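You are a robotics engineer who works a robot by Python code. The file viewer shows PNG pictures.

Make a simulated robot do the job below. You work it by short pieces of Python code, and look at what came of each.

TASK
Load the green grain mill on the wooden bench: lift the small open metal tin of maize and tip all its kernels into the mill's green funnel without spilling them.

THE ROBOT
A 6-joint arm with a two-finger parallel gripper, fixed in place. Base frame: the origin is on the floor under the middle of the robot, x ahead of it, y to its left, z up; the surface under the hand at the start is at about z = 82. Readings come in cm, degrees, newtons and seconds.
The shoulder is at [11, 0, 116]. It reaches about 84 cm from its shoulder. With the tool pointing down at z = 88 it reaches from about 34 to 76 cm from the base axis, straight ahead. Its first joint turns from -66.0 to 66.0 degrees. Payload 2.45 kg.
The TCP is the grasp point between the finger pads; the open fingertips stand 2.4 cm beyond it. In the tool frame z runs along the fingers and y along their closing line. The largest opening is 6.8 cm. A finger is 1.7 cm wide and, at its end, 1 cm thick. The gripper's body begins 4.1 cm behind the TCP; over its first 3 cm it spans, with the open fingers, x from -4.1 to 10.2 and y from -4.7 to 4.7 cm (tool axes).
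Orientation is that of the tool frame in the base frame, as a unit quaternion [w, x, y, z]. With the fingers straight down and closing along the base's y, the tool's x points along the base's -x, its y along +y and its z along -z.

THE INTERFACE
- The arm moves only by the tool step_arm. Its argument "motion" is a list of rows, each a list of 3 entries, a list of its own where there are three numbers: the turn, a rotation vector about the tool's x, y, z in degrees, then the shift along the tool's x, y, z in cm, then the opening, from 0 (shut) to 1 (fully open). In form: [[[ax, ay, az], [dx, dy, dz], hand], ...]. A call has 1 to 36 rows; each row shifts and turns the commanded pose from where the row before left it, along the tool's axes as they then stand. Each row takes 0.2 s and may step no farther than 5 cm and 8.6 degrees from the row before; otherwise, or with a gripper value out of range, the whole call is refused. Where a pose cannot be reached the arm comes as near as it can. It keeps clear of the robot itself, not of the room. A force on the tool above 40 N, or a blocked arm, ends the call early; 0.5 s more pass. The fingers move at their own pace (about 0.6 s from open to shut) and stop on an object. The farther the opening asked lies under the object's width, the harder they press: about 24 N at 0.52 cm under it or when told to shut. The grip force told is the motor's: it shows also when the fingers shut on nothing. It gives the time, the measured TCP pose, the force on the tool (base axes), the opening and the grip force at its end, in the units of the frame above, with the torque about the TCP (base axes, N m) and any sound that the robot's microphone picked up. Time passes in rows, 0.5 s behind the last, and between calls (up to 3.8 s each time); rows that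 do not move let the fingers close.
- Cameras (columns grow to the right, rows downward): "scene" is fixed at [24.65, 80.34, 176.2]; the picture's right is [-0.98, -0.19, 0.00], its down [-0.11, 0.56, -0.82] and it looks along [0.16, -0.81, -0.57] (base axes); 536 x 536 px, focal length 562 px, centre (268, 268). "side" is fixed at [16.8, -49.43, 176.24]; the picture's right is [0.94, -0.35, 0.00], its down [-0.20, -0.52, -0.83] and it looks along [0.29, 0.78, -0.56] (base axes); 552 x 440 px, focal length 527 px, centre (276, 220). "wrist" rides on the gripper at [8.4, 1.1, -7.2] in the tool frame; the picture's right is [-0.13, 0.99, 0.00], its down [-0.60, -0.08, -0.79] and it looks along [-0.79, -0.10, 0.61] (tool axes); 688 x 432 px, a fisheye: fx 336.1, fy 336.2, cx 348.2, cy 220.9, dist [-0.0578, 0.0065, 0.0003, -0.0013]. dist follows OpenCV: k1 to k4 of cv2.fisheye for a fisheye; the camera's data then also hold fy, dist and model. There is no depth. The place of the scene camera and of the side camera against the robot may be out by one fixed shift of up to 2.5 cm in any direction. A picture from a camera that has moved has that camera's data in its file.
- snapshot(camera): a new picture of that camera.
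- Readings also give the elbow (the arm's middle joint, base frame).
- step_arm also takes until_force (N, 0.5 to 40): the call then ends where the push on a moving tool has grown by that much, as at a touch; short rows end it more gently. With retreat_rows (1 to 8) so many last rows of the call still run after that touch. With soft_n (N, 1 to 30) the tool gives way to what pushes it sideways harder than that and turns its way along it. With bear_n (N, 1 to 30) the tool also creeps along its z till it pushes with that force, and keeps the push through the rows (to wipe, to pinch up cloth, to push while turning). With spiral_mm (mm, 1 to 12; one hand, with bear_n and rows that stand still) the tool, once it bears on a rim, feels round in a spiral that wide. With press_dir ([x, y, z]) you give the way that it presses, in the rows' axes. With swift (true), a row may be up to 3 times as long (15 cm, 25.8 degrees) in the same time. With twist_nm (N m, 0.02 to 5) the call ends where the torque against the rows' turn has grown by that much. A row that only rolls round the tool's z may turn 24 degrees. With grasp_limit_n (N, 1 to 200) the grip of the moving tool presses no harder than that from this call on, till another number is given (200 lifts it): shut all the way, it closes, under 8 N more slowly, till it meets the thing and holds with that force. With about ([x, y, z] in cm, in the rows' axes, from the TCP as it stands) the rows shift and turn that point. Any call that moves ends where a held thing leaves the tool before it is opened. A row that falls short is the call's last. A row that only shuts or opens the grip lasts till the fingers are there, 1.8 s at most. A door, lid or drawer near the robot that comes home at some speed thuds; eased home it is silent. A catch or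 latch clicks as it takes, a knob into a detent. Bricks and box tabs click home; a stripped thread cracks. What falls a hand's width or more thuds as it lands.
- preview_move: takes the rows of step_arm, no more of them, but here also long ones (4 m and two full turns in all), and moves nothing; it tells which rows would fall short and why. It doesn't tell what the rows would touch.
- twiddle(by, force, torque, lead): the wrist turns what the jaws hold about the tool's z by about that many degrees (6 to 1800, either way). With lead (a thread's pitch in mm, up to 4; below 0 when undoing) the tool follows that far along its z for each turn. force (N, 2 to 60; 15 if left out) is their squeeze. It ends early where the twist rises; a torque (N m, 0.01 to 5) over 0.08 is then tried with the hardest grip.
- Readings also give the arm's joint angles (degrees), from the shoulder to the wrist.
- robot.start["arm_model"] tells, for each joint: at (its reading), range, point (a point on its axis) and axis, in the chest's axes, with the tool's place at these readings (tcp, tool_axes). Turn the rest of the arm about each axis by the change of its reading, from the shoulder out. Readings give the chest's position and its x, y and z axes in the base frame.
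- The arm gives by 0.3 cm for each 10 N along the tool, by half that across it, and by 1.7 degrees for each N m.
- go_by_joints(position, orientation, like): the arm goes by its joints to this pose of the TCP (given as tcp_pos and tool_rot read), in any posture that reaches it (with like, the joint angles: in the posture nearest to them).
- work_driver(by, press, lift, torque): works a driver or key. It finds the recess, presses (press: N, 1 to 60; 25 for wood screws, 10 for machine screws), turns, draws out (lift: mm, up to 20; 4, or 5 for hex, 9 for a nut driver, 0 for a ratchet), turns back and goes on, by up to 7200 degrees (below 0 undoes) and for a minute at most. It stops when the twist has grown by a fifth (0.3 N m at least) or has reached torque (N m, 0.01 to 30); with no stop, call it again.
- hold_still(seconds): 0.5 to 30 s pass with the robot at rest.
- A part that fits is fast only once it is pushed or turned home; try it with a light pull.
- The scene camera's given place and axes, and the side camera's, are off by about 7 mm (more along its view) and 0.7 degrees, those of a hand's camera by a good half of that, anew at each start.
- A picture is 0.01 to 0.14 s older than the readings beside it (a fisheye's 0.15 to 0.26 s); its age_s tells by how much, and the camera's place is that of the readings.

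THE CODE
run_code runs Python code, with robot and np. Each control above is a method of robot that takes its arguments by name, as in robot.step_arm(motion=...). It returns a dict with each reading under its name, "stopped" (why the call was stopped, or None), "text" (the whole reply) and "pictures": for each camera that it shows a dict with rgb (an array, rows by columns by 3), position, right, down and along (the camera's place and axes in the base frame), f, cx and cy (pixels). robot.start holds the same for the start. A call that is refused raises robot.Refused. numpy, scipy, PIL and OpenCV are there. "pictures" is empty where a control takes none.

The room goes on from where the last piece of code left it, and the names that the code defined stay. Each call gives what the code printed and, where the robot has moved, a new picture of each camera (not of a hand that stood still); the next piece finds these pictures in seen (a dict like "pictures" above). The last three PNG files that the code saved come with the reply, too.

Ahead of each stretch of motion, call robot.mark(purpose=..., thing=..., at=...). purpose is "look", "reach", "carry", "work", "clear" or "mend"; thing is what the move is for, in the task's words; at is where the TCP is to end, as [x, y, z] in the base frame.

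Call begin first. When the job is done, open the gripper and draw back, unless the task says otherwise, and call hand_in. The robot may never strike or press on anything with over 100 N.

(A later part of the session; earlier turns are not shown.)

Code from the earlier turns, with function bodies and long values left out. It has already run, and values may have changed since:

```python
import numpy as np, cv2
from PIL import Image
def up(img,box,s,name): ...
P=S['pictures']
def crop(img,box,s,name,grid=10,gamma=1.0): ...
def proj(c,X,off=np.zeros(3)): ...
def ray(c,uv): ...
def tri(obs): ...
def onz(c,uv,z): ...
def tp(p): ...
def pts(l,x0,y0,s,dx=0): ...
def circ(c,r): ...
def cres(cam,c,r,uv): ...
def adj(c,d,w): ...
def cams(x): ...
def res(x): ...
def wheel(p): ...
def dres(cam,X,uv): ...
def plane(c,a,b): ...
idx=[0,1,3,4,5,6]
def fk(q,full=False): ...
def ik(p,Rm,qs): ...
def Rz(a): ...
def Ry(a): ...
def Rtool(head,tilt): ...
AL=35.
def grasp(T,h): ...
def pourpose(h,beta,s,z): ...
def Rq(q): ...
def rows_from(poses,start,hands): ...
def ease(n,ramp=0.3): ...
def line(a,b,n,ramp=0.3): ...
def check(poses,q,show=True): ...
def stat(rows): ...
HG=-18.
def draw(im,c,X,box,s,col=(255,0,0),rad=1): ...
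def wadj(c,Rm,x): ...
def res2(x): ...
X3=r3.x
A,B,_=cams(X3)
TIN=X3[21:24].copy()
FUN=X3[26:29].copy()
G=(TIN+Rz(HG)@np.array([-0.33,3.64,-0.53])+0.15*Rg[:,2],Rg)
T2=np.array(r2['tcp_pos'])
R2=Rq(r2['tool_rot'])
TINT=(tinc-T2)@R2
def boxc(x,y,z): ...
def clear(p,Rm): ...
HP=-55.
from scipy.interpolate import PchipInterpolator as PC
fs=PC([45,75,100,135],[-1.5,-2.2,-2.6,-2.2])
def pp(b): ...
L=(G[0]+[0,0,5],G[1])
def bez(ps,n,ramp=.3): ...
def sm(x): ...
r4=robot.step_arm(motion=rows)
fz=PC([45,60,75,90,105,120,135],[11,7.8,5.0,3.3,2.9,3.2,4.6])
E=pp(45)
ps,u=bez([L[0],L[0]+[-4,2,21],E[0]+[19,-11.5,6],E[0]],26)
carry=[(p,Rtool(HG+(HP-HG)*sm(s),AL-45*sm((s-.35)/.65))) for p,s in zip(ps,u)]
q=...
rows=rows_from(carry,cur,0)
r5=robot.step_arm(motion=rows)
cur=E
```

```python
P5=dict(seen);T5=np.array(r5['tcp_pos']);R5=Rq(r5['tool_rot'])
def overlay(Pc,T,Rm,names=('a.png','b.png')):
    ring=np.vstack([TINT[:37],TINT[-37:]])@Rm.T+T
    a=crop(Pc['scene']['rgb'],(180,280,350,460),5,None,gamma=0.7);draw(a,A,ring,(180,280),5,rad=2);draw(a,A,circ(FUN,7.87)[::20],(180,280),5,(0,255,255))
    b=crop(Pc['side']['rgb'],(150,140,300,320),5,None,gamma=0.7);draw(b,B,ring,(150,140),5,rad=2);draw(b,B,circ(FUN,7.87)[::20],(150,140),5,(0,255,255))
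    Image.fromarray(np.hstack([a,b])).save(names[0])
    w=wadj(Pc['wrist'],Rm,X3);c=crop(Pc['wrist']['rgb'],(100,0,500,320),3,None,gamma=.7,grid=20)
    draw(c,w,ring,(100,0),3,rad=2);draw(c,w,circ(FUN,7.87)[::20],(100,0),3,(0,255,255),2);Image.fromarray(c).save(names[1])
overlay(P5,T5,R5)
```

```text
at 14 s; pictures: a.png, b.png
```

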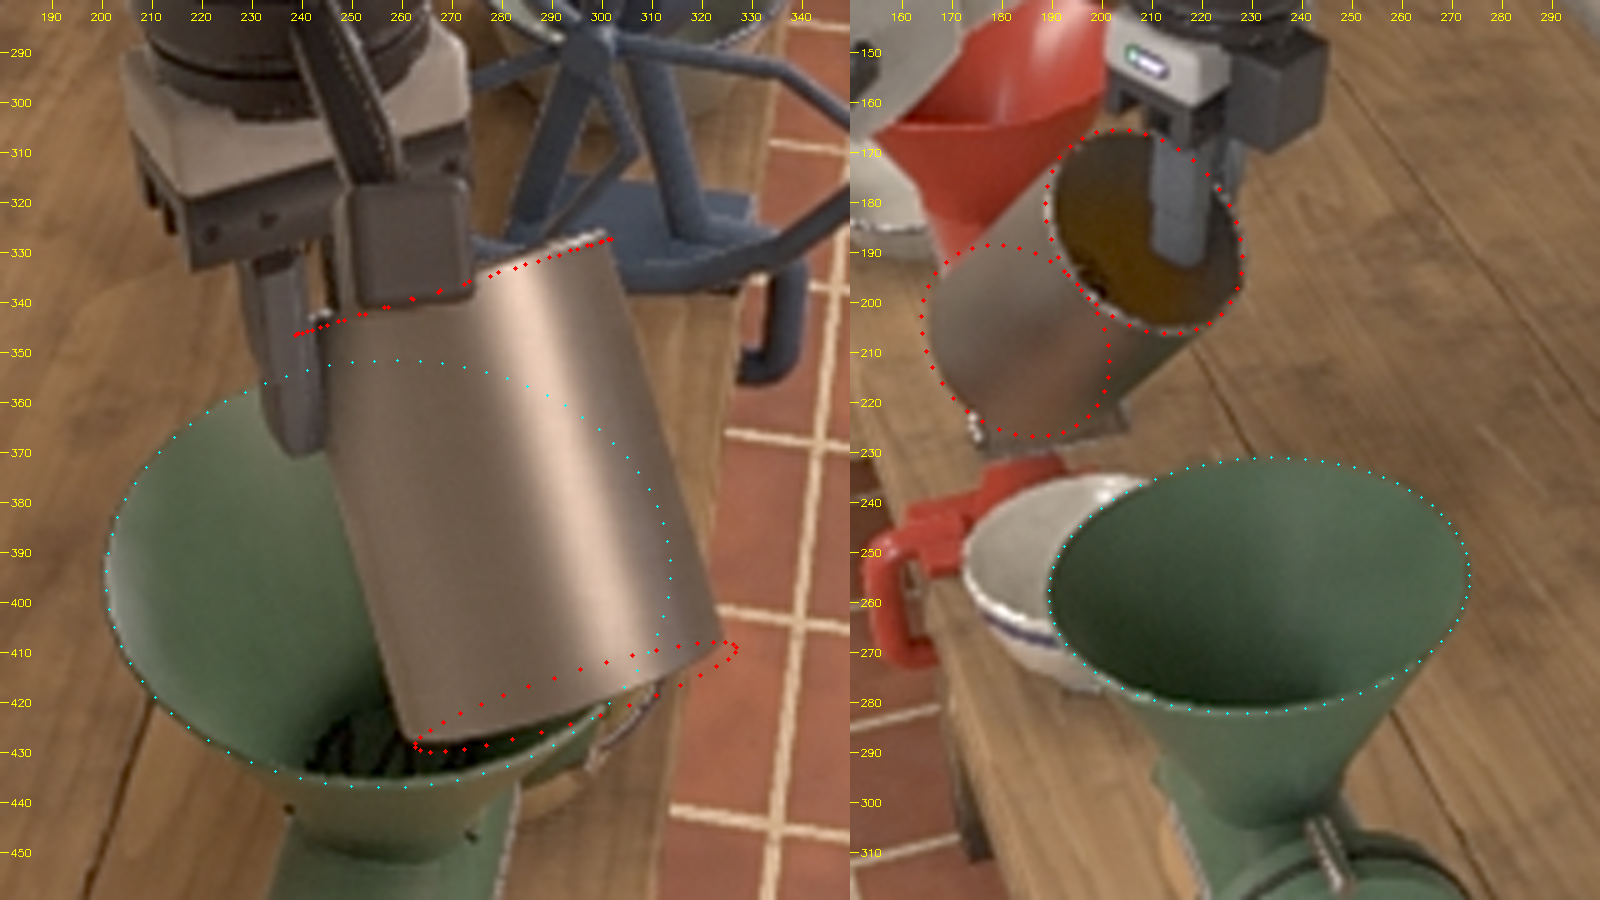

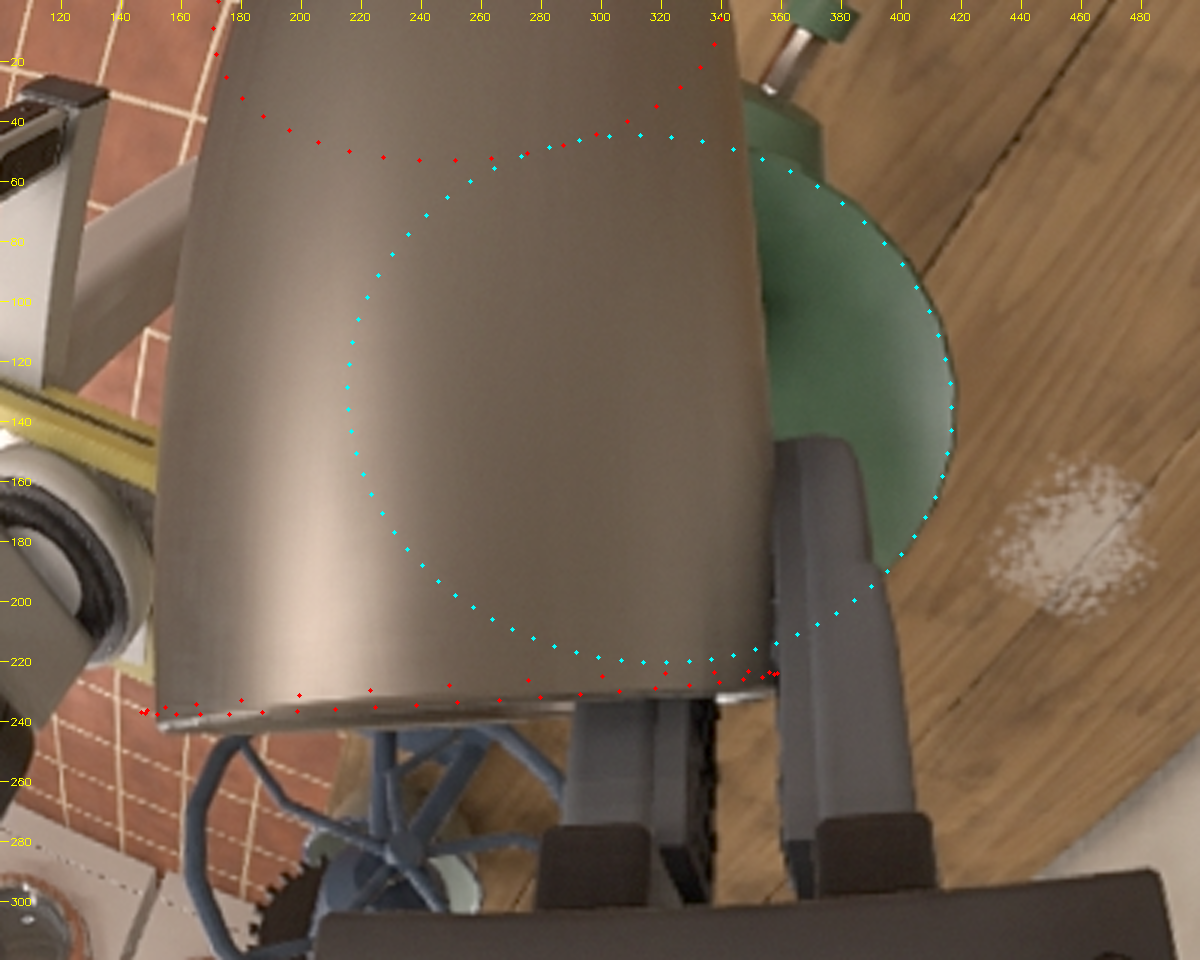

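```python
v=np.array([1.5,3.5,5,5.5,5.5,5,4,3.2,2.6]+[2.1]*21+[1.6,1.0,.5]);bs=45+np.cumsum(v)*(128-45)/v.sum()
pour=[pp(b) for b in bs]
rows=rows_from(pour,cur,0.)+[[[0,0,0],[0,0,0],0.]]*3
stat(rows);print(bs.round(0));print(np.min([clear(*p) for p in pour],0))
t=robot.preview_move(motion=rows)['text'];print(t)
if 'every row is in reach' in t:
    robot.mark(purpose="work",thing="tip the tin's kernels into the mill's green funnel",at=pour[-1][0].round(1).tolist())
    r6=robot.step_arm(motion=rows);print(r6['text'],pour[-1][0]);cur=pour[-1]
```

```text
36 max turn 5.5000000000000036 max shift 0.9117555760290014
[ 46.  50.  55.  60.  66.  71.  75.  78.  81.  83.  85.  87.  89.  91.  93.  96.  98. 100. 102. 104. 106. 108. 110. 112. 114. 116. 119. 121. 123.
 125. 126. 127. 128.]
[3.05 2.39]
every row is in reach
time_s: 21.6
tcp_pos: [38.79, 29.14, 122.28]
tool_rot: [0.642, -0.319, -0.611, -0.336]
force: [0.1, 0.1, -0.7]
mean force: [0.12, 0.02, -0.72]
wrist_torque: [-0.02, -0.04, 0.0]
finger_gap: 0.71
finger_force: 24.3
joint angles: [-21.2, 22.4, 0.0, 113.7, 82.1, 101.4, 43.3]
elbow: [24.26, 5.28, 144.23]
joints allow a turn about the tool's z of: [120.0, -210.0]
chest position: [11.05, -0.08, 115.95]
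chest axes: [[1.0, 0.0, 0.0], [0.0, 1.0, 0.0], [0.0, 0.0, 1.0]] [ 38.79  29.24 122.35]
at 22 s; pictures: scene, wrist, side
```

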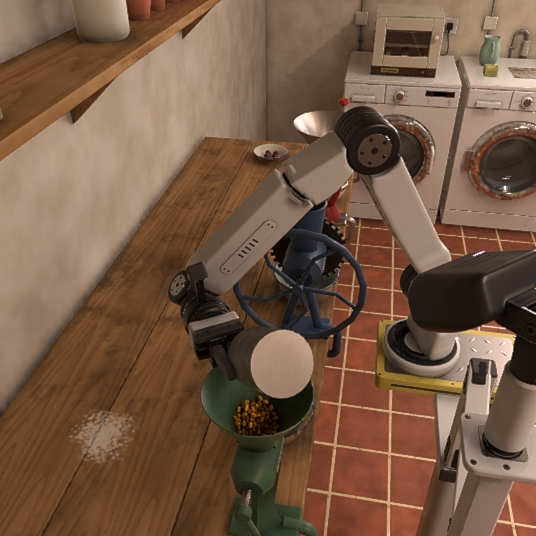

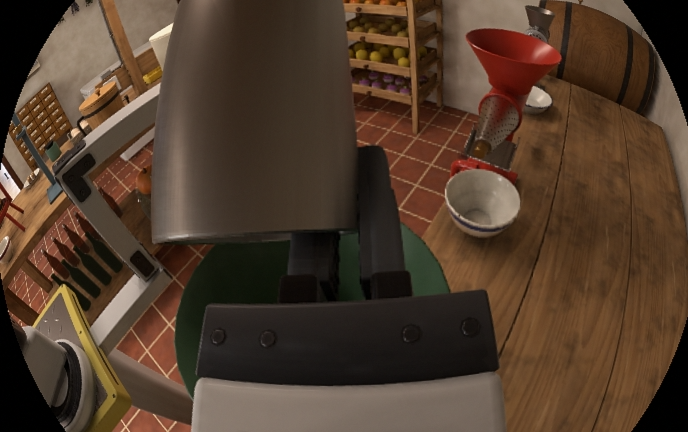

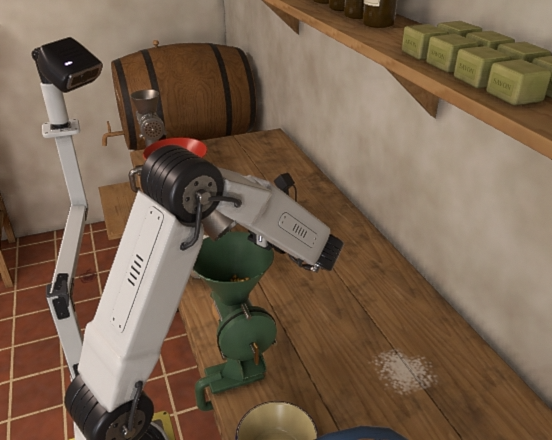

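```python
P6=dict(seen);T6=np.array(r6['tcp_pos']);R6=Rq(r6['tool_rot'])
overlay(P6,T6,R6)
def diff(a,b,name):
    a=a.astype(np.float32);b=b.astype(np.float32);b=b*np.median(a)/np.median(b)
    d=cv2.GaussianBlur(np.abs(a-b).max(2),(3,3),0);return np.clip(d*5,0,255).astype(np.uint8)
d1=diff(P['scene']['rgb'],P6['scene']['rgb'],0);d2=diff(P['side']['rgb'],P6['side']['rgb'],0)
Image.fromarray(np.hstack([d1,np.pad(d2,((0,96),(0,0)))])).save('c.png')
AXT=R2.T@np.array([0,0,1.])
for h in(-55,-70,-85,-100):
  for b in(35,45,55,65,75):
    p,Rm=pourpose(h,b,float(fs(max(b,45))),float(fz(max(b,45))));a=Rm@AXT;v_=B['position']-p;v_/=np.linalg.norm(v_)
    print(h,b,np.degrees(np.arccos(a@v_)).round(0),end=' | ')
  print()
```

```text
-55 35 43.0 | -55 45 42.0 | -55 55 41.0 | -55 65 44.0 | -55 75 48.0 | 
-70 35 36.0 | -70 45 32.0 | -70 55 30.0 | -70 65 31.0 | -70 75 36.0 | 
-85 35 30.0 | -85 45 23.0 | -85 55 18.0 | -85 65 19.0 | -85 75 25.0 | 
-100 35 26.0 | -100 45 17.0 | -100 55 8.0 | -100 65 9.0 | -100 75 18.0 |
at 22 s; pictures: a.png, b.png, c.png
```

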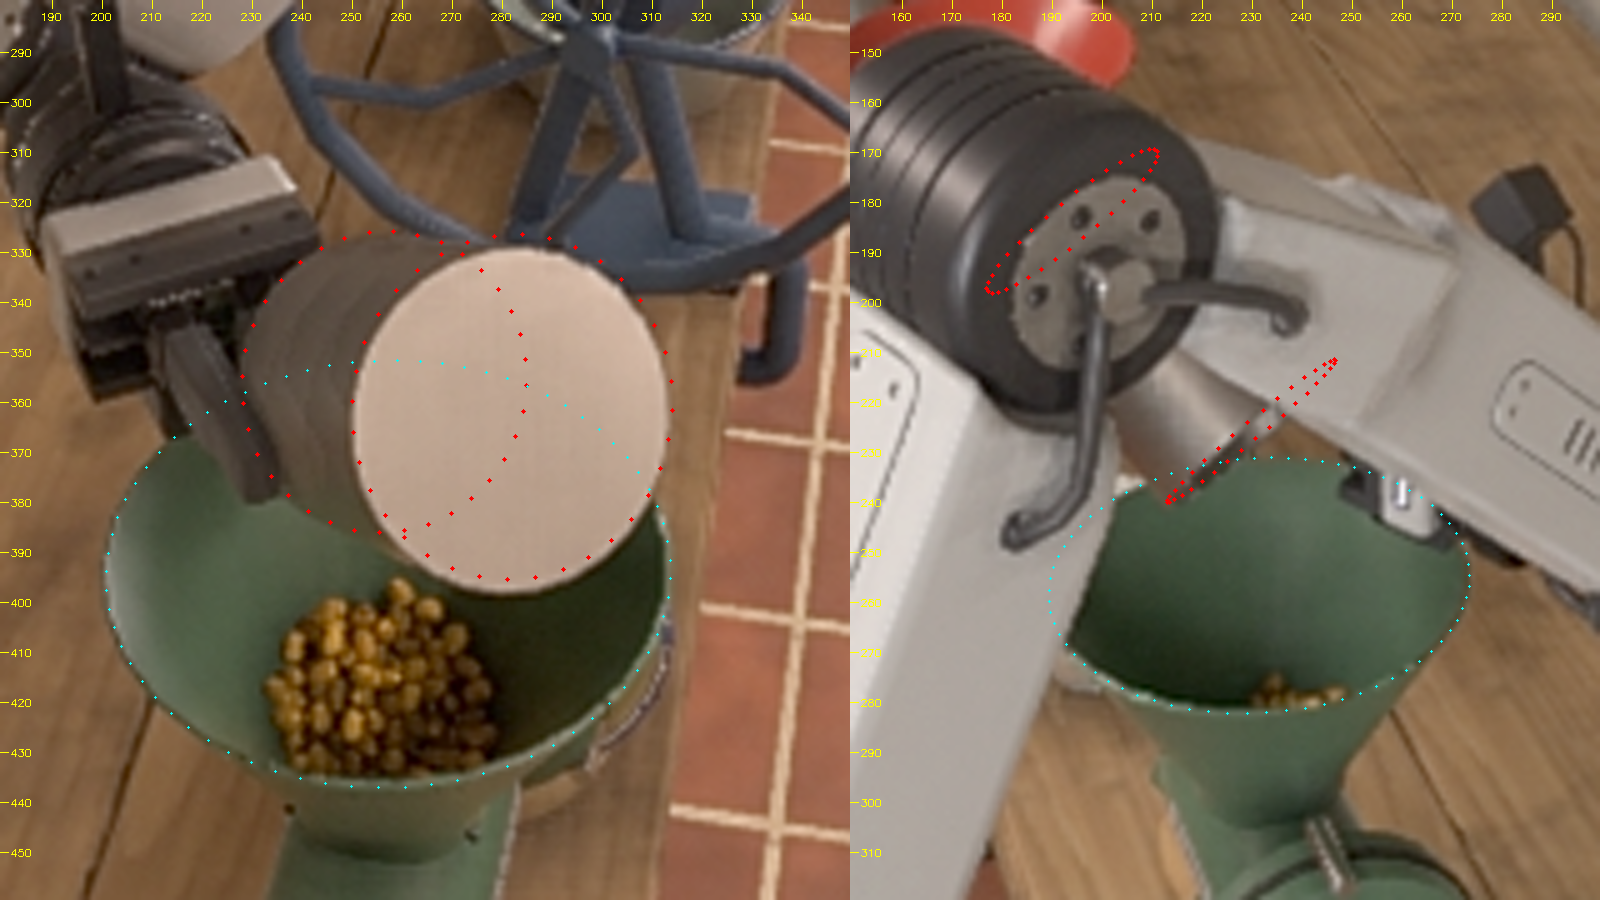

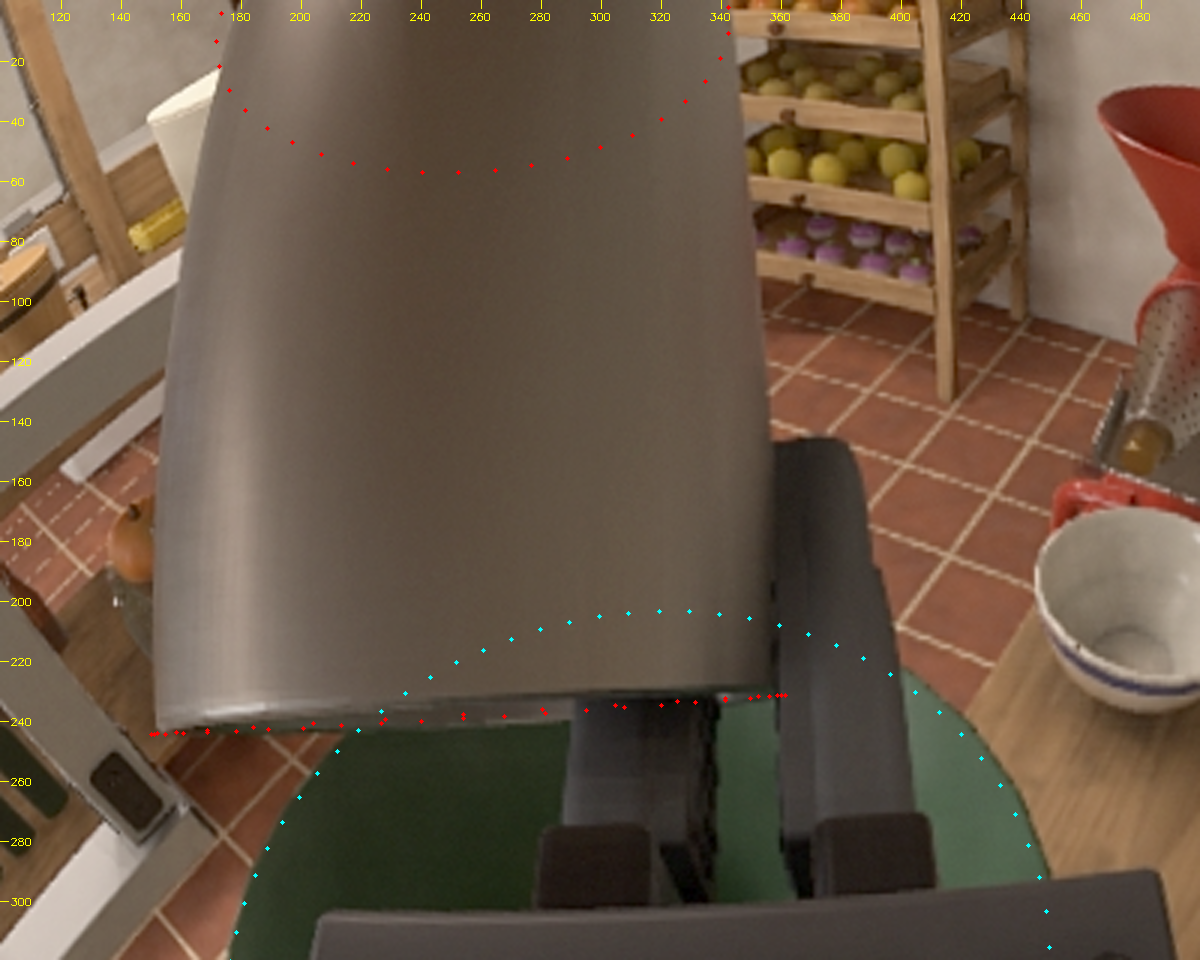

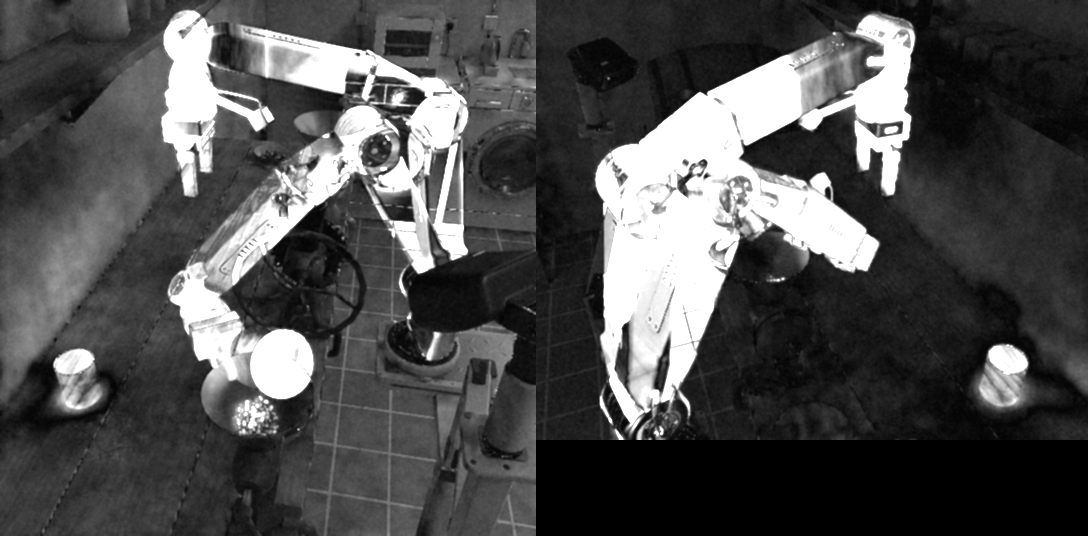

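```python
C_T=R2.T@(TIN-T2);U_T=R2.T@(Rz(HG)@[1,0,0]);N_T=R2.T@(Rz(HG)@[0,1,0])
spots=np.array([C_T-AXT*d+3.3*(np.cos(a)*U_T+np.sin(a)*N_T) for d in(9.4,6,3) for a in np.radians([-40,-20,0,20,40])])
BOX=[((-4.2,-2),(-2.7,2.7),(-9.5,-4.8)),((-2.4,2.6),(-4.7,4.7),(-9,-4.1)),((-4,4),(-4,4),(-22,-9)),((-.9,.9),(-1.5,1.5),(-4.1,2.4))]
def vis(p,Rm,q):
    c=Rm.T@(B['position']-p);J=fk(q,True)[2];out=[]
    for s_ in spots:
        d=c-s_;d/=np.linalg.norm(d);t=((C_T-s_)@AXT)/(d@AXT);ok=np.linalg.norm(s_+t*d-C_T)<3.7
        X=s_+np.linspace(0,70,400)[:,None]*d
        for bx in BOX: ok&=not np.any(np.all([(X[:,i]>bx[i][0])&(X[:,i]<bx[i][1]) for i in range(3)],0))
        Xw=X@Rm.T+p
        for a,b,r_ in((J[1],J[2],6),(J[2],J[3],5),(J[3],J[4],4.5)):
            u=np.clip((Xw-a)@(b-a)/((b-a)@(b-a)),0,1);ok&=np.linalg.norm(Xw-a-u[:,None]*(b-a),axis=1).min()>r_
        out.append(int(ok))
    return ''.join(map(str,out))
for h in(-75,-85,-92,-100):
  for b in(55,62,68,75):
    p,Rm=pourpose(h,b,float(fs(b)),float(fz(b))+1);q,e=ik(p,Rm,np.array([-40,5,100,30,70,100.]))
    print(h,b,vis(p,Rm,q),q.round(0),round(e,2),np.round(clear(p,Rm),1))
```

```text
-75 55 000010001100111 [-43.   4.  96.  19.  72. 113.] 0.0 [ 4.4 15.2]
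-75 62 000110011101111 [-40.   2. 101.  27.  67. 106.] 0.0 [ 4.5 13.5]
-75 68 000110011101111 [-37.   2. 105.  34.  64. 100.] 0.0 [ 4.3 11.9]
-75 75 000110011111111 [-34.   1. 109.  43.  62.  91.] 0.0 [ 4.2 10.2]
-85 55 000110001100111 [-42.   3.  97.  17.  69. 122.] 0.0 [ 4.4 15.2]
-85 62 001110111111111 [-39.   1. 103.  25.  63. 116.] 0.0 [ 4.5 13.5]
-85 68 001110111111111 [-37.  -1. 107.  33.  59. 108.] 0.0 [ 4.3 11.9]
-85 75 011110111011111 [-34.  -1. 112.  43.  56.  99.] 0.0 [ 4.2 10.2]
-92 55 000110001101111 [-42.   2.  98.  16.  67. 129.] 0.0 [ 4.4 15.2]
-92 62 011111111111111 [-39.  -0. 104.  23.  60. 122.] 0.0 [ 4.5 13.5]
-92 68 111111111111111 [-37.  -2. 109.  31.  55. 115.] 0.0 [ 4.3 11.9]
-92 75 111101111011111 [-34.  -3. 114.  42.  51. 105.] 0.0 [ 4.2 10.2]
-100 55 000110011111111 [-41.   1.  99.  14.  65. 137.] 0.0 [ 4.4 15.2]
-100 62 111111111111111 [-39.  -2. 105.  21.  57. 131.] 0.0 [ 4.5 13.5]
-100 68 111111111111111 [-37.  -4. 110.  28.  51. 124.] 0.0 [ 4.3 11.9]
-100 75 110001111011110 [-35.  -5. 116.  39.  46. 113.] 0.0 [ 4.2 10.2]
at 22 s; pictures: none, as the robot has not moved
```

```python
back=[]
for s in ease(16,.3):
    b=128+(66-128)*s;h=-55-37*sm((s-.15)/.85)
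    back.append(pourpose(h,b,float(fs(b)),float(fz(b))+1.5*sm(s*2)))
rows=rows_from(back,cur,0.);stat(rows);print(np.min([clear(*p) for p in back],0))
check(back,np.array(r6['joint angles'])[idx])
t=robot.preview_move(motion=rows)['text'];print(t)
if 'every row is in reach' in t:
    robot.mark(purpose="look",thing="inside of the tin, while righting it over the funnel",at=back[-1][0].round(1).tolist())
    r7=robot.step_arm(motion=rows);print(r7['text'],back[-1][0]);cur=back[-1]
    p7=robot.snapshot(camera='side');
    img=p7['pictures']['side']['rgb']
    crop(img,(170,150,290,290),8,'a.png',gamma=.55)
```

```text
16 max turn 8.00118329734326 max shift 0.6796370033720013
[4.54 2.41]
[ 38.78  29.25 122.34] [-21.  22. 113.  82. 101.  44.] dq 0.3 err 0.0
[ 38.72  29.34 122.27] [-22.  22. 113.  81. 101.  44.] dq 0.9 err 0.0
[ 38.58  29.53 122.2 ] [-22.  21. 113.  80.  98.  45.] dq 2.1 err 0.0
[ 38.38  29.83 122.33] [-22.  19. 113.  77.  95.  47.] dq 3.2 err 0.0
[ 38.19  30.13 122.67] [-23.  16. 113.  74.  91.  50.] dq 4.2 err 0.0
[ 38.14  30.37 123.05] [-24.  13. 113.  72.  86.  53.] dq 5.5 err 0.0
[ 38.22  30.56 123.41] [-25.   9. 114.  70.  79.  58.] dq 6.4 err 0.0
[ 38.41  30.7  123.67] [-26.   6. 115.  67.  72.  64.] dq 7.0 err 0.0
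[ 38.69  30.75 123.85] [-28.   2. 116.  64.  65.  71.] dq 7.3 err 0.0
[ 39.01  30.75 124.14] [-30.  -0. 116.  58.  59.  80.] dq 9.3 err 0.0
[ 39.32  30.73 124.69] [-32.  -2. 115.  50.  55.  92.] dq 11.2 err 0.0
[ 39.57  30.75 125.32] [-34.  -3. 112.  42.  54. 103.] dq 11.5 err 0.0
[ 39.71  30.82 125.92] [-36.  -2. 110.  34.  55. 112.] dq 8.7 err 0.0
[ 39.76  30.9  126.37] [-37.  -2. 107.  30.  57. 116.] dq 4.6 err 0.0
[ 39.77  30.95 126.57] [-38.  -2. 106.  28.  57. 118.] dq 1.7 err 0.0
[ 39.77  30.95 126.61] [-38.  -2. 106.  28.  58. 118.] dq 0.3 err 0.0
every row is in reach
time_s: 25.1
tcp_pos: [39.74, 30.89, 126.61]
tool_rot: [-0.185, 0.694, 0.668, 0.195]
force: [0.2, -0.6, -1.2]
wrist_torque: [-0.01, -0.02, 0.03]
finger_gap: 0.7
finger_force: 24.3
joint angles: [-37.6, -2.0, 0.0, 106.9, 28.1, 57.0, 118.2]
elbow: [12.39, 1.31, 147.74]
joints allow a turn about the tool's z of: [50.0, -290.0]
chest position: [11.05, -0.08, 115.95]
chest axes: [[1.0, 0.0, 0.0], [0.0, 1.0, 0.0], [0.0, 0.0, 1.0]] [ 39.77  30.95 126.61]
at 25 s; pictures: scene, wrist, side, a.png
```

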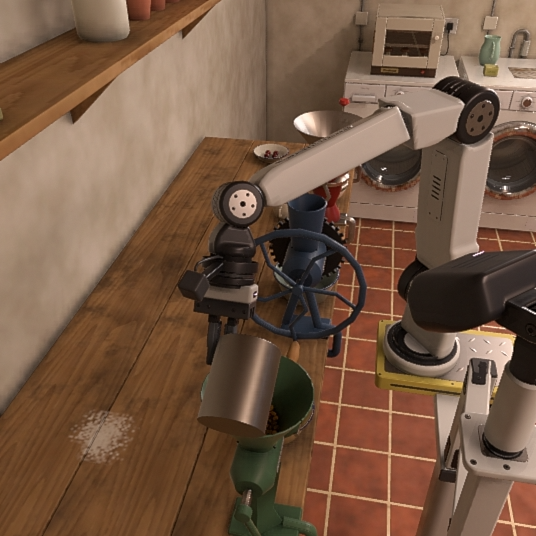

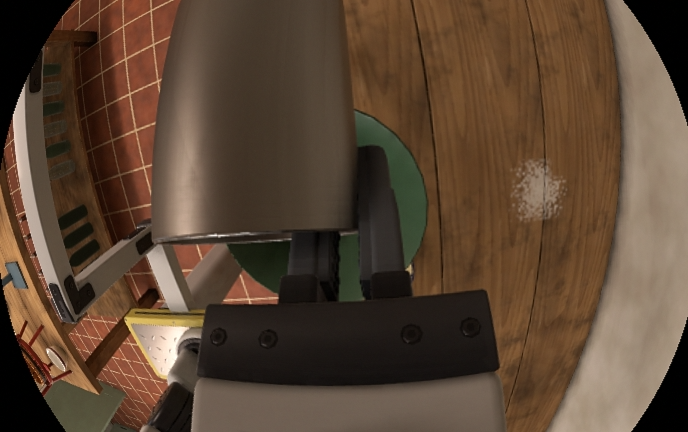

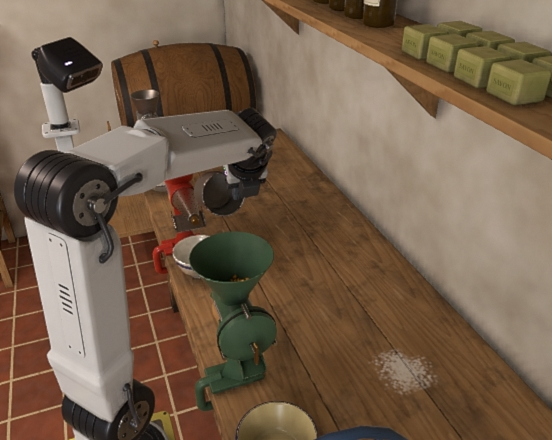

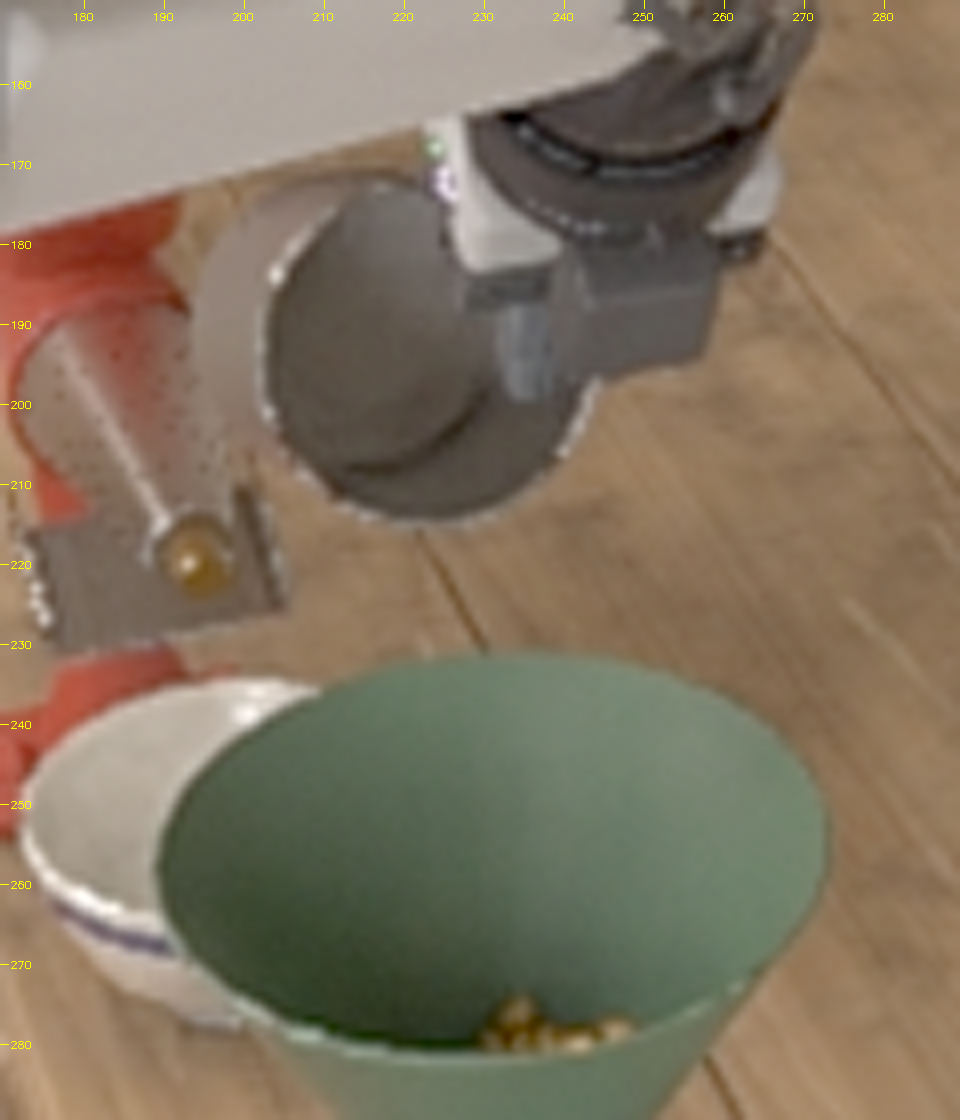

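```python
PUT=(G[0].copy(),Rtool(HG,33.6));UP=(PUT[0]+[0,0,1.2],PUT[1])
ps,u=bez([cur[0],cur[0]+[14,-7,11],UP[0]+[-1,0.5,30],UP[0]],28,.27)
ret=[(p,Rtool(-92+(HG+92)*sm(s/.9),(AL-66)+(33.6-(AL-66))*sm(s/.9))) for p,s in zip(ps,u)]
q=np.array(r7['joint angles'])[idx]
for p,Rm in ret:
    q2,e=ik(p,Rm,q);print(p,q2.round(0),np.abs(q2-q).max().round(1),round(e,2),np.round(clear(p,Rm),1),fk(q2,True)[2][4].round(0),(TINT@Rm.T+p)[:,2].min().round(1));q=q2
rows=rows_from(ret,cur,0.);stat(rows)
```

```text
[ 39.8   30.94 126.63] [-38.  -2. 106.  28.  58. 118.] 0.7 0.0 [ 4.9 12.9] [ 39.  22. 142.] 119.0
[ 40.05  30.81 126.82] [-37.  -1. 106.  28.  58. 118.] 0.5 0.0 [ 5.  13.1] [ 40.  22. 142.] 119.2
[ 40.68  30.5  127.27] [-36.  -1. 105.  28.  59. 117.] 1.3 0.0 [ 5.3 13.6] [ 40.  21. 142.] 119.6
[ 41.84  29.91 128.  ] [-34.   0. 102.  28.  62. 116.] 2.4 0.0 [ 5.7 14.3] [ 42.  21. 143.] 120.3
[ 43.62  29.   128.87] [-32.   2.  98.  27.  65. 114.] 3.9 0.0 [ 6.3 15.3] [ 44.  20. 144.] 121.1
[ 45.99  27.77 129.66] [-29.   5.  93.  26.  70. 111.] 5.4 0.0 [ 6.8 16.2] [ 46.  19. 145.] 121.7
[ 48.78  26.3  130.12] [-26.  10.  86.  25.  75. 108.] 6.7 0.0 [ 7.1 17.2] [ 49.  19. 146.] 121.9
[ 51.75  24.72 130.14] [-24.  15.  79.  22.  81. 103.] 7.5 0.0 [ 7.1 18.5] [ 53.  18. 147.] 121.5
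[ 54.69  23.15 129.72] [-22.  21.  71.  18.  86.  98.] 7.7 0.0 [ 7.3 20. ] [ 56.  18. 147.] 120.7
[ 57.56  21.6  128.92] [-20.  26.  63.  14.  90.  93.] 7.6 0.0 [ 8.  20.8] [ 59.  18. 146.] 119.5
[ 60.34  20.09 127.76] [-19.  32.  56.   9.  92.  86.] 6.9 0.0 [ 9.4 21.2] [ 61.  18. 145.] 118.1
[ 63.    18.65 126.29] [-19.  37.  51.   4.  93.  80.] 6.7 0.0 [11.3 21.5] [ 64.  18. 144.] 116.3
[ 65.52  17.27 124.53] [-18.  41.  47.  -1.  92.  73.] 6.8 0.0 [13.7 20.5] [ 65.  18. 142.] 114.3
[ 67.89  15.97 122.52] [-18.  44.  46.  -6.  88.  67.] 6.4 0.0 [16.7 19.7] [ 67.  18. 140.] 112.2
[ 70.08  14.76 120.28] [-17.  45.  47. -10.  82.  61.] 6.0 0.0 [20.  19.5] [ 67.  17. 138.] 109.9
[ 72.1   13.66 117.82] [-16.  47.  50. -14.  74.  56.] 7.5 0.0 [23.7 19.9] [ 68.  17. 135.] 107.5
[ 73.91  12.65 115.17] [-16.  48.  53. -17.  66.  53.] 8.3 0.0 [27.3 20.2] [ 68.  16. 132.] 105.0
[ 75.53  11.76 112.35] [-15.  49.  56. -20.  58.  51.] 8.3 0.0 [30.3 20.8] [ 69.  15. 128.] 102.3
[ 76.92  10.99 109.39] [-14.  51.  58. -22.  50.  49.] 7.7 0.0 [32.6 22.1] [ 69.  14. 125.] 99.5
[ 78.09  10.34 106.3 ] [-13.  54.  59. -25.  43.  49.] 6.7 0.0 [34.7 23.4] [ 70.  14. 121.] 96.6
[ 79.03   9.82 103.12] [-12.  57.  59. -27.  38.  49.] 5.1 0.0 [36.7 22.9] [ 70.  13. 118.] 93.5
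[ 79.72   9.45 100.03] [-12.  61.  57. -29.  35.  50.] 3.8 0.0 [38.6 23.1] [ 70.  12. 115.] 90.5
[80.14  9.21 97.3 ] [-12.  65.  55. -30.  33.  51.] 3.7 0.0 [40.1 23.7] [ 71.  12. 112.] 87.7
[80.37  9.09 95.14] [-11.  68.  53. -31.  32.  52.] 2.9 0.0 [41.3 24.2] [ 71.  12. 110.] 85.6
[80.48  9.03 93.66] [-11.  70.  52. -31.  32.  52.] 2.0 0.0 [42.1 24.6] [ 71.  12. 108.] 84.1
[80.52  9.01 92.83] [-11.  71.  52. -32.  31.  53.] 1.1 0.0 [42.5 24.8] [ 71.  12. 108.] 83.3
[80.53  9.   92.51] [-11.  71.  51. -32.  31.  53.] 0.4 0.0 [42.7 24.9] [ 71.  12. 107.] 83.0
[80.53  9.   92.46] [-11.  71.  51. -32.  31.  53.] 0.1 0.0 [42.7 24.9] [ 71.  12. 107.] 82.9
28 max turn 7.979156971441569 max shift 3.3653118514521743
at 25 s; pictures: none, as the robot has not moved
```

```python
ps,u=bez([cur[0],cur[0]+[13,-7,8],UP[0]+[-3,1.5,19],UP[0]],28,.27)
ret=[(p,Rtool(-92+(HG+92)*sm(s/.9),(AL-66)+(33.6-(AL-66))*sm(s/.85))) for p,s in zip(ps,u)]
q=np.array(r7['joint angles'])[idx];ds=[];es=[]
for p,Rm in ret:
    q,e=ik(p,Rm,q);w_=fk(q,True)[2][4];ds.append(np.hypot(76-w_[0],max(0,139-w_[2])));es.append(e)
cl=np.min([clear(*p) for p in ret],0)
rows=rows_from(ret,cur,0.);stat(rows);print('shelf',min(ds),'funnel',cl,max(es))
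t=robot.preview_move(motion=rows)['text'];print(t)
if 'every row is in reach' in t and min(ds)>11 and cl.min()>3.5:
    robot.mark(purpose="carry",thing="empty metal tin, back to its place on the bench",at=PUT[0].round(1).tolist())
    r8=robot.step_arm(motion=rows);print(r8['text'],UP[0]);cur=UP
```

```text
28 max turn 8.194743023690265 max shift 3.109338744556551
shelf 13.092356431084175 funnel [ 3.85 12.94] 3.987383465283249e-10
every row is in reach
time_s: 31.0
tcp_pos: [80.47, 9.06, 92.57]
tool_rot: [0.288, 0.151, 0.945, -0.044]
force: [0.3, -0.4, -0.9]
wrist_torque: [0.0, -0.04, -0.03]
finger_gap: 0.7
finger_force: 23.4
joint angles: [-11.3, 71.4, 0.0, 51.3, -31.7, 30.9, 53.1]
elbow: [41.16, 6.24, 123.45]
joints allow a turn about the tool's z of: [120.0, -220.0]
chest position: [11.05, -0.08, 115.95]
chest axes: [[1.0, 0.0, 0.0], [0.0, 1.0, 0.0], [0.0, 0.0, 1.0]] [80.53  9.   92.46]
at 31 s; pictures: scene, wrist, side
```

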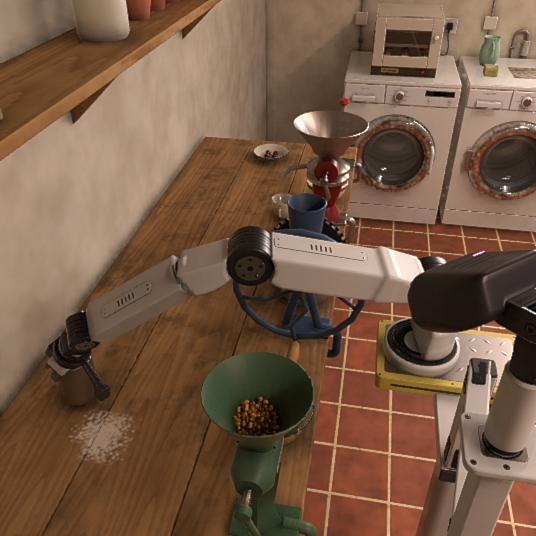

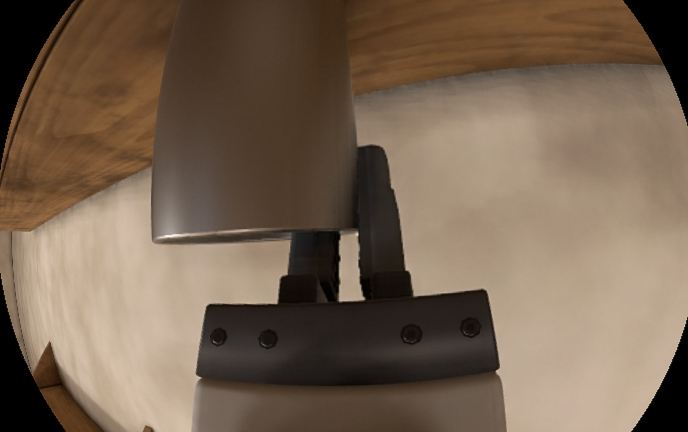

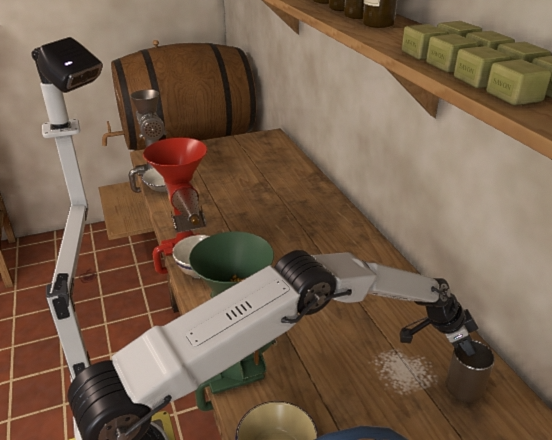

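```python
dz=[.35,.35,.25,.18,.12,.1,.08]
rows=[[[0,0,0],(cur[1].T@np.array([0,0,-d])).tolist(),0.] for d in dz]
robot.mark(purpose="carry",thing="empty metal tin, set down on the bench",at=PUT[0].round(1).tolist())
r9=robot.step_arm(motion=rows,until_force=2.5);print(r9['text'],r9['stopped'])
```

```text
time_s: 33.0
tcp_pos: [80.59, 8.94, 91.32]
tool_rot: [0.287, 0.152, 0.945, -0.044]
force: [-0.1, -0.7, 1.6]
wrist_torque: [-0.01, 0.08, 0.0]
finger_gap: 0.7
finger_force: 24.1
joint angles: [-11.3, 73.0, 0.0, 50.1, -32.1, 30.6, 53.5]
elbow: [41.4, 6.0, 122.17]
joints allow a turn about the tool's z of: [120.0, -220.0]
chest position: [11.05, -0.08, 115.95]
chest axes: [[1.0, 0.0, 0.0], [0.0, 1.0, 0.0], [0.0, 0.0, 1.0]]
stopped in row 7: the force on the tool changed by as much as was asked; the commanded pose now lies on the row's line, as far along as the tool got stopped in row 7: the force on the tool changed by as much as was asked; the commanded pose now lies on the row's line, as far along as the tool got
at 33 s; pictures: scene, wrist, side
```

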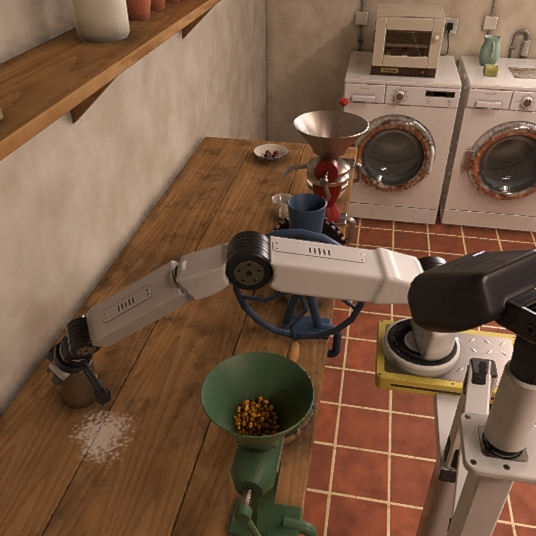

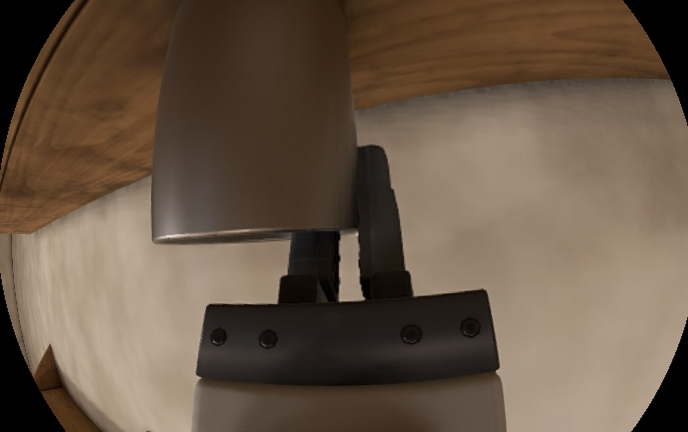

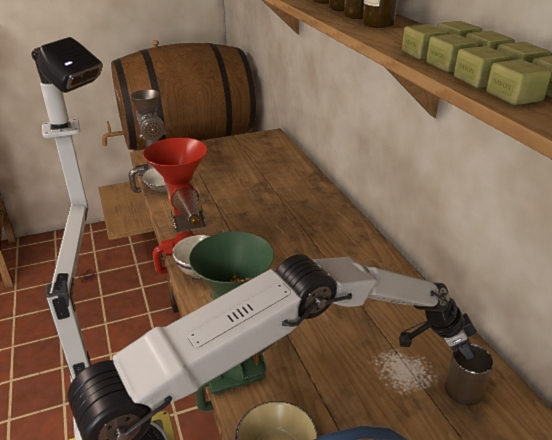

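```python
T9=np.array(r9['tcp_pos']);R9=Rq(r9['tool_rot']);cur=(T9,R9)
OUT=(T9-24*R9[:,2],R9);path=line(cur,OUT,12,.4)
hands=[.47 if np.linalg.norm(p-T9)<8 else 1. for p,_ in path]
rows=[[[0,0,0],[0,0,0],.3],[[0,0,0],[0,0,0],.47],[[0,0,0],[0,0,0],.47]]+rows_from(path,cur,hands);stat(rows)
robot.mark(purpose="clear",thing="empty metal tin",at=OUT[0].round(1).tolist())
r10=robot.step_arm(motion=rows);print(r10['text'])
```

```text
15 max turn 4.81012749844258e-16 max shift 3.3333333333333335
time_s: 36.7
tcp_pos: [67.85, 12.99, 111.38]
tool_rot: [0.287, 0.15, 0.945, -0.045]
force: [0.2, 0.5, 0.5]
wrist_torque: [-0.04, -0.01, -0.02]
finger_gap: 6.79
finger_force: 0.1
joint angles: [-18.7, 32.2, 0.0, 88.9, -34.4, 35.8, 60.9]
elbow: [29.11, 6.09, 141.19]
joints allow a turn about the tool's z of: [110.0, -230.0]
chest position: [11.05, -0.08, 115.95]
chest axes: [[1.0, 0.0, 0.0], [0.0, 1.0, 0.0], [0.0, 0.0, 1.0]]
at 37 s; pictures: scene, wrist, side
```

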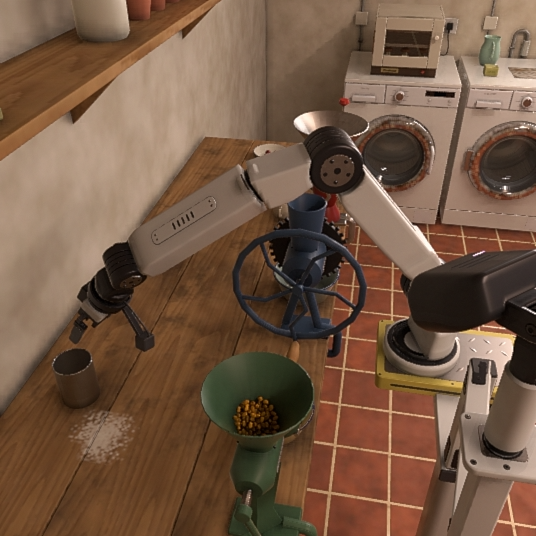

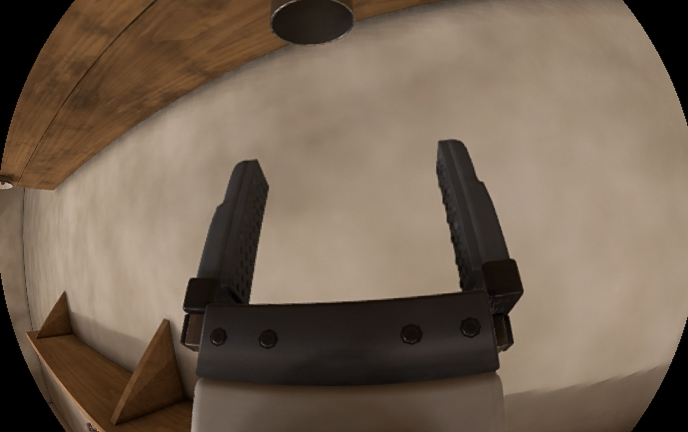

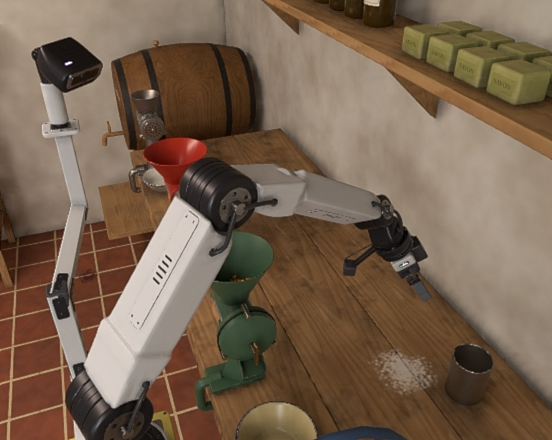

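```python
PF=dict(seen)
Image.fromarray(np.hstack([crop(I['scene']['rgb'],(30,300,390,536),2,None,0,.8) for I in(P,PF)])).save('a.png')
Image.fromarray(np.hstack([crop(I['side']['rgb'],(160,210,520,440),2,None,0,.8) for I in(P,PF)])).save('b.png')
def rel(a,b):
    a=np.log(cv2.GaussianBlur(a.astype(np.float32),(3,3),0)+12);b=np.log(cv2.GaussianBlur(b.astype(np.float32),(3,3),0)+12)
    d=b-a;d=d-cv2.GaussianBlur(d,(0,0),6);return np.clip(np.abs(d).max(2)*700,0,255).astype(np.uint8)
Image.fromarray(np.hstack([rel(P['scene']['rgb'],PF['scene']['rgb']),np.pad(rel(P['side']['rgb'],PF['side']['rgb']),((0,96),(0,0)))])).save('c.png')
```

```text
at 37 s; pictures: a.png, b.png, c.png
```

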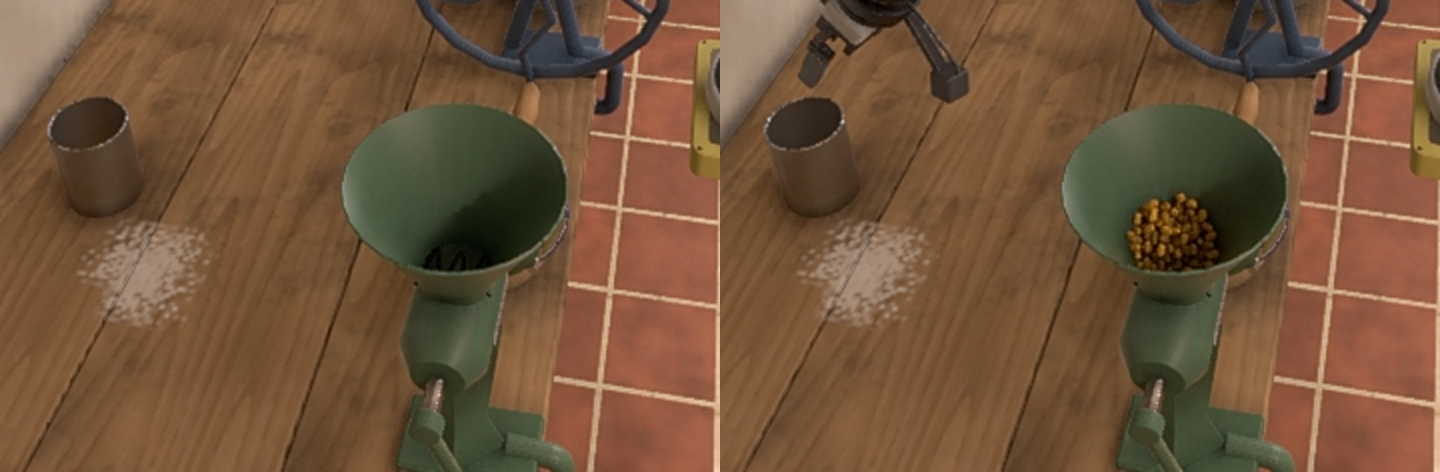

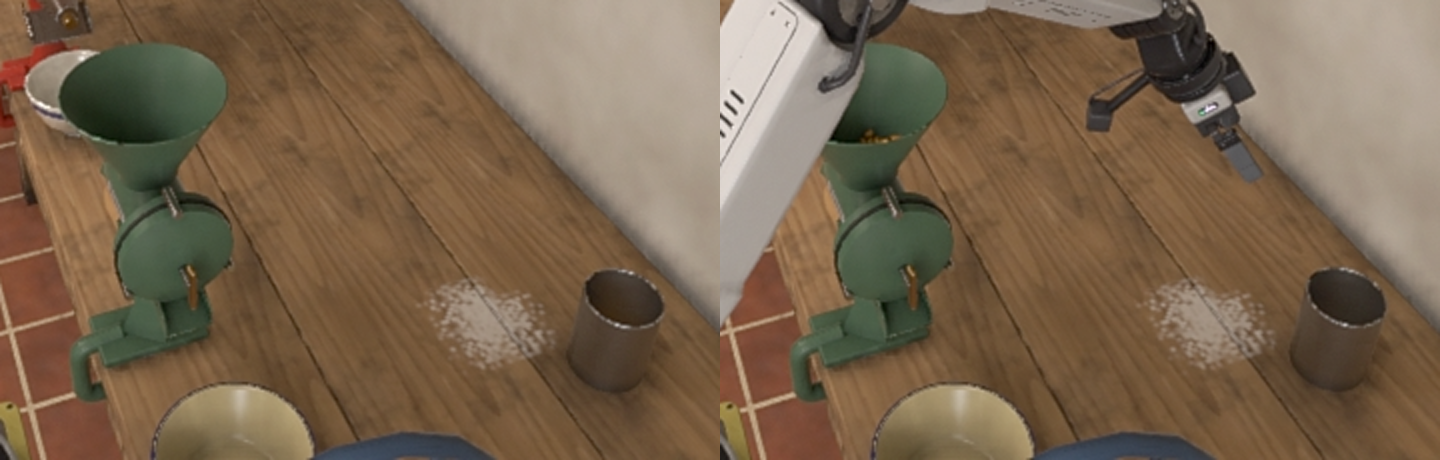

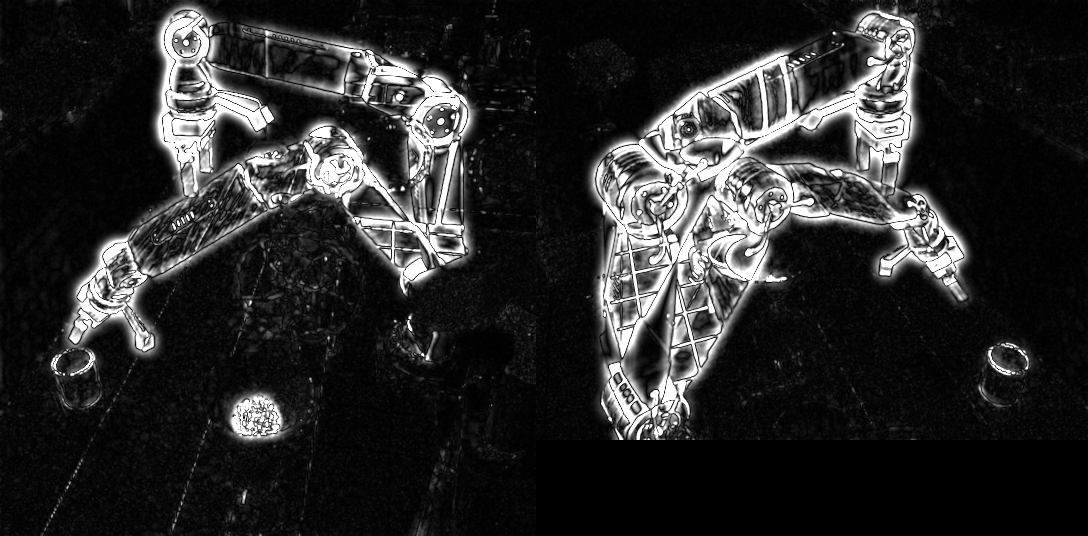

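Request:
hand_in()

```text
Handed in.
```

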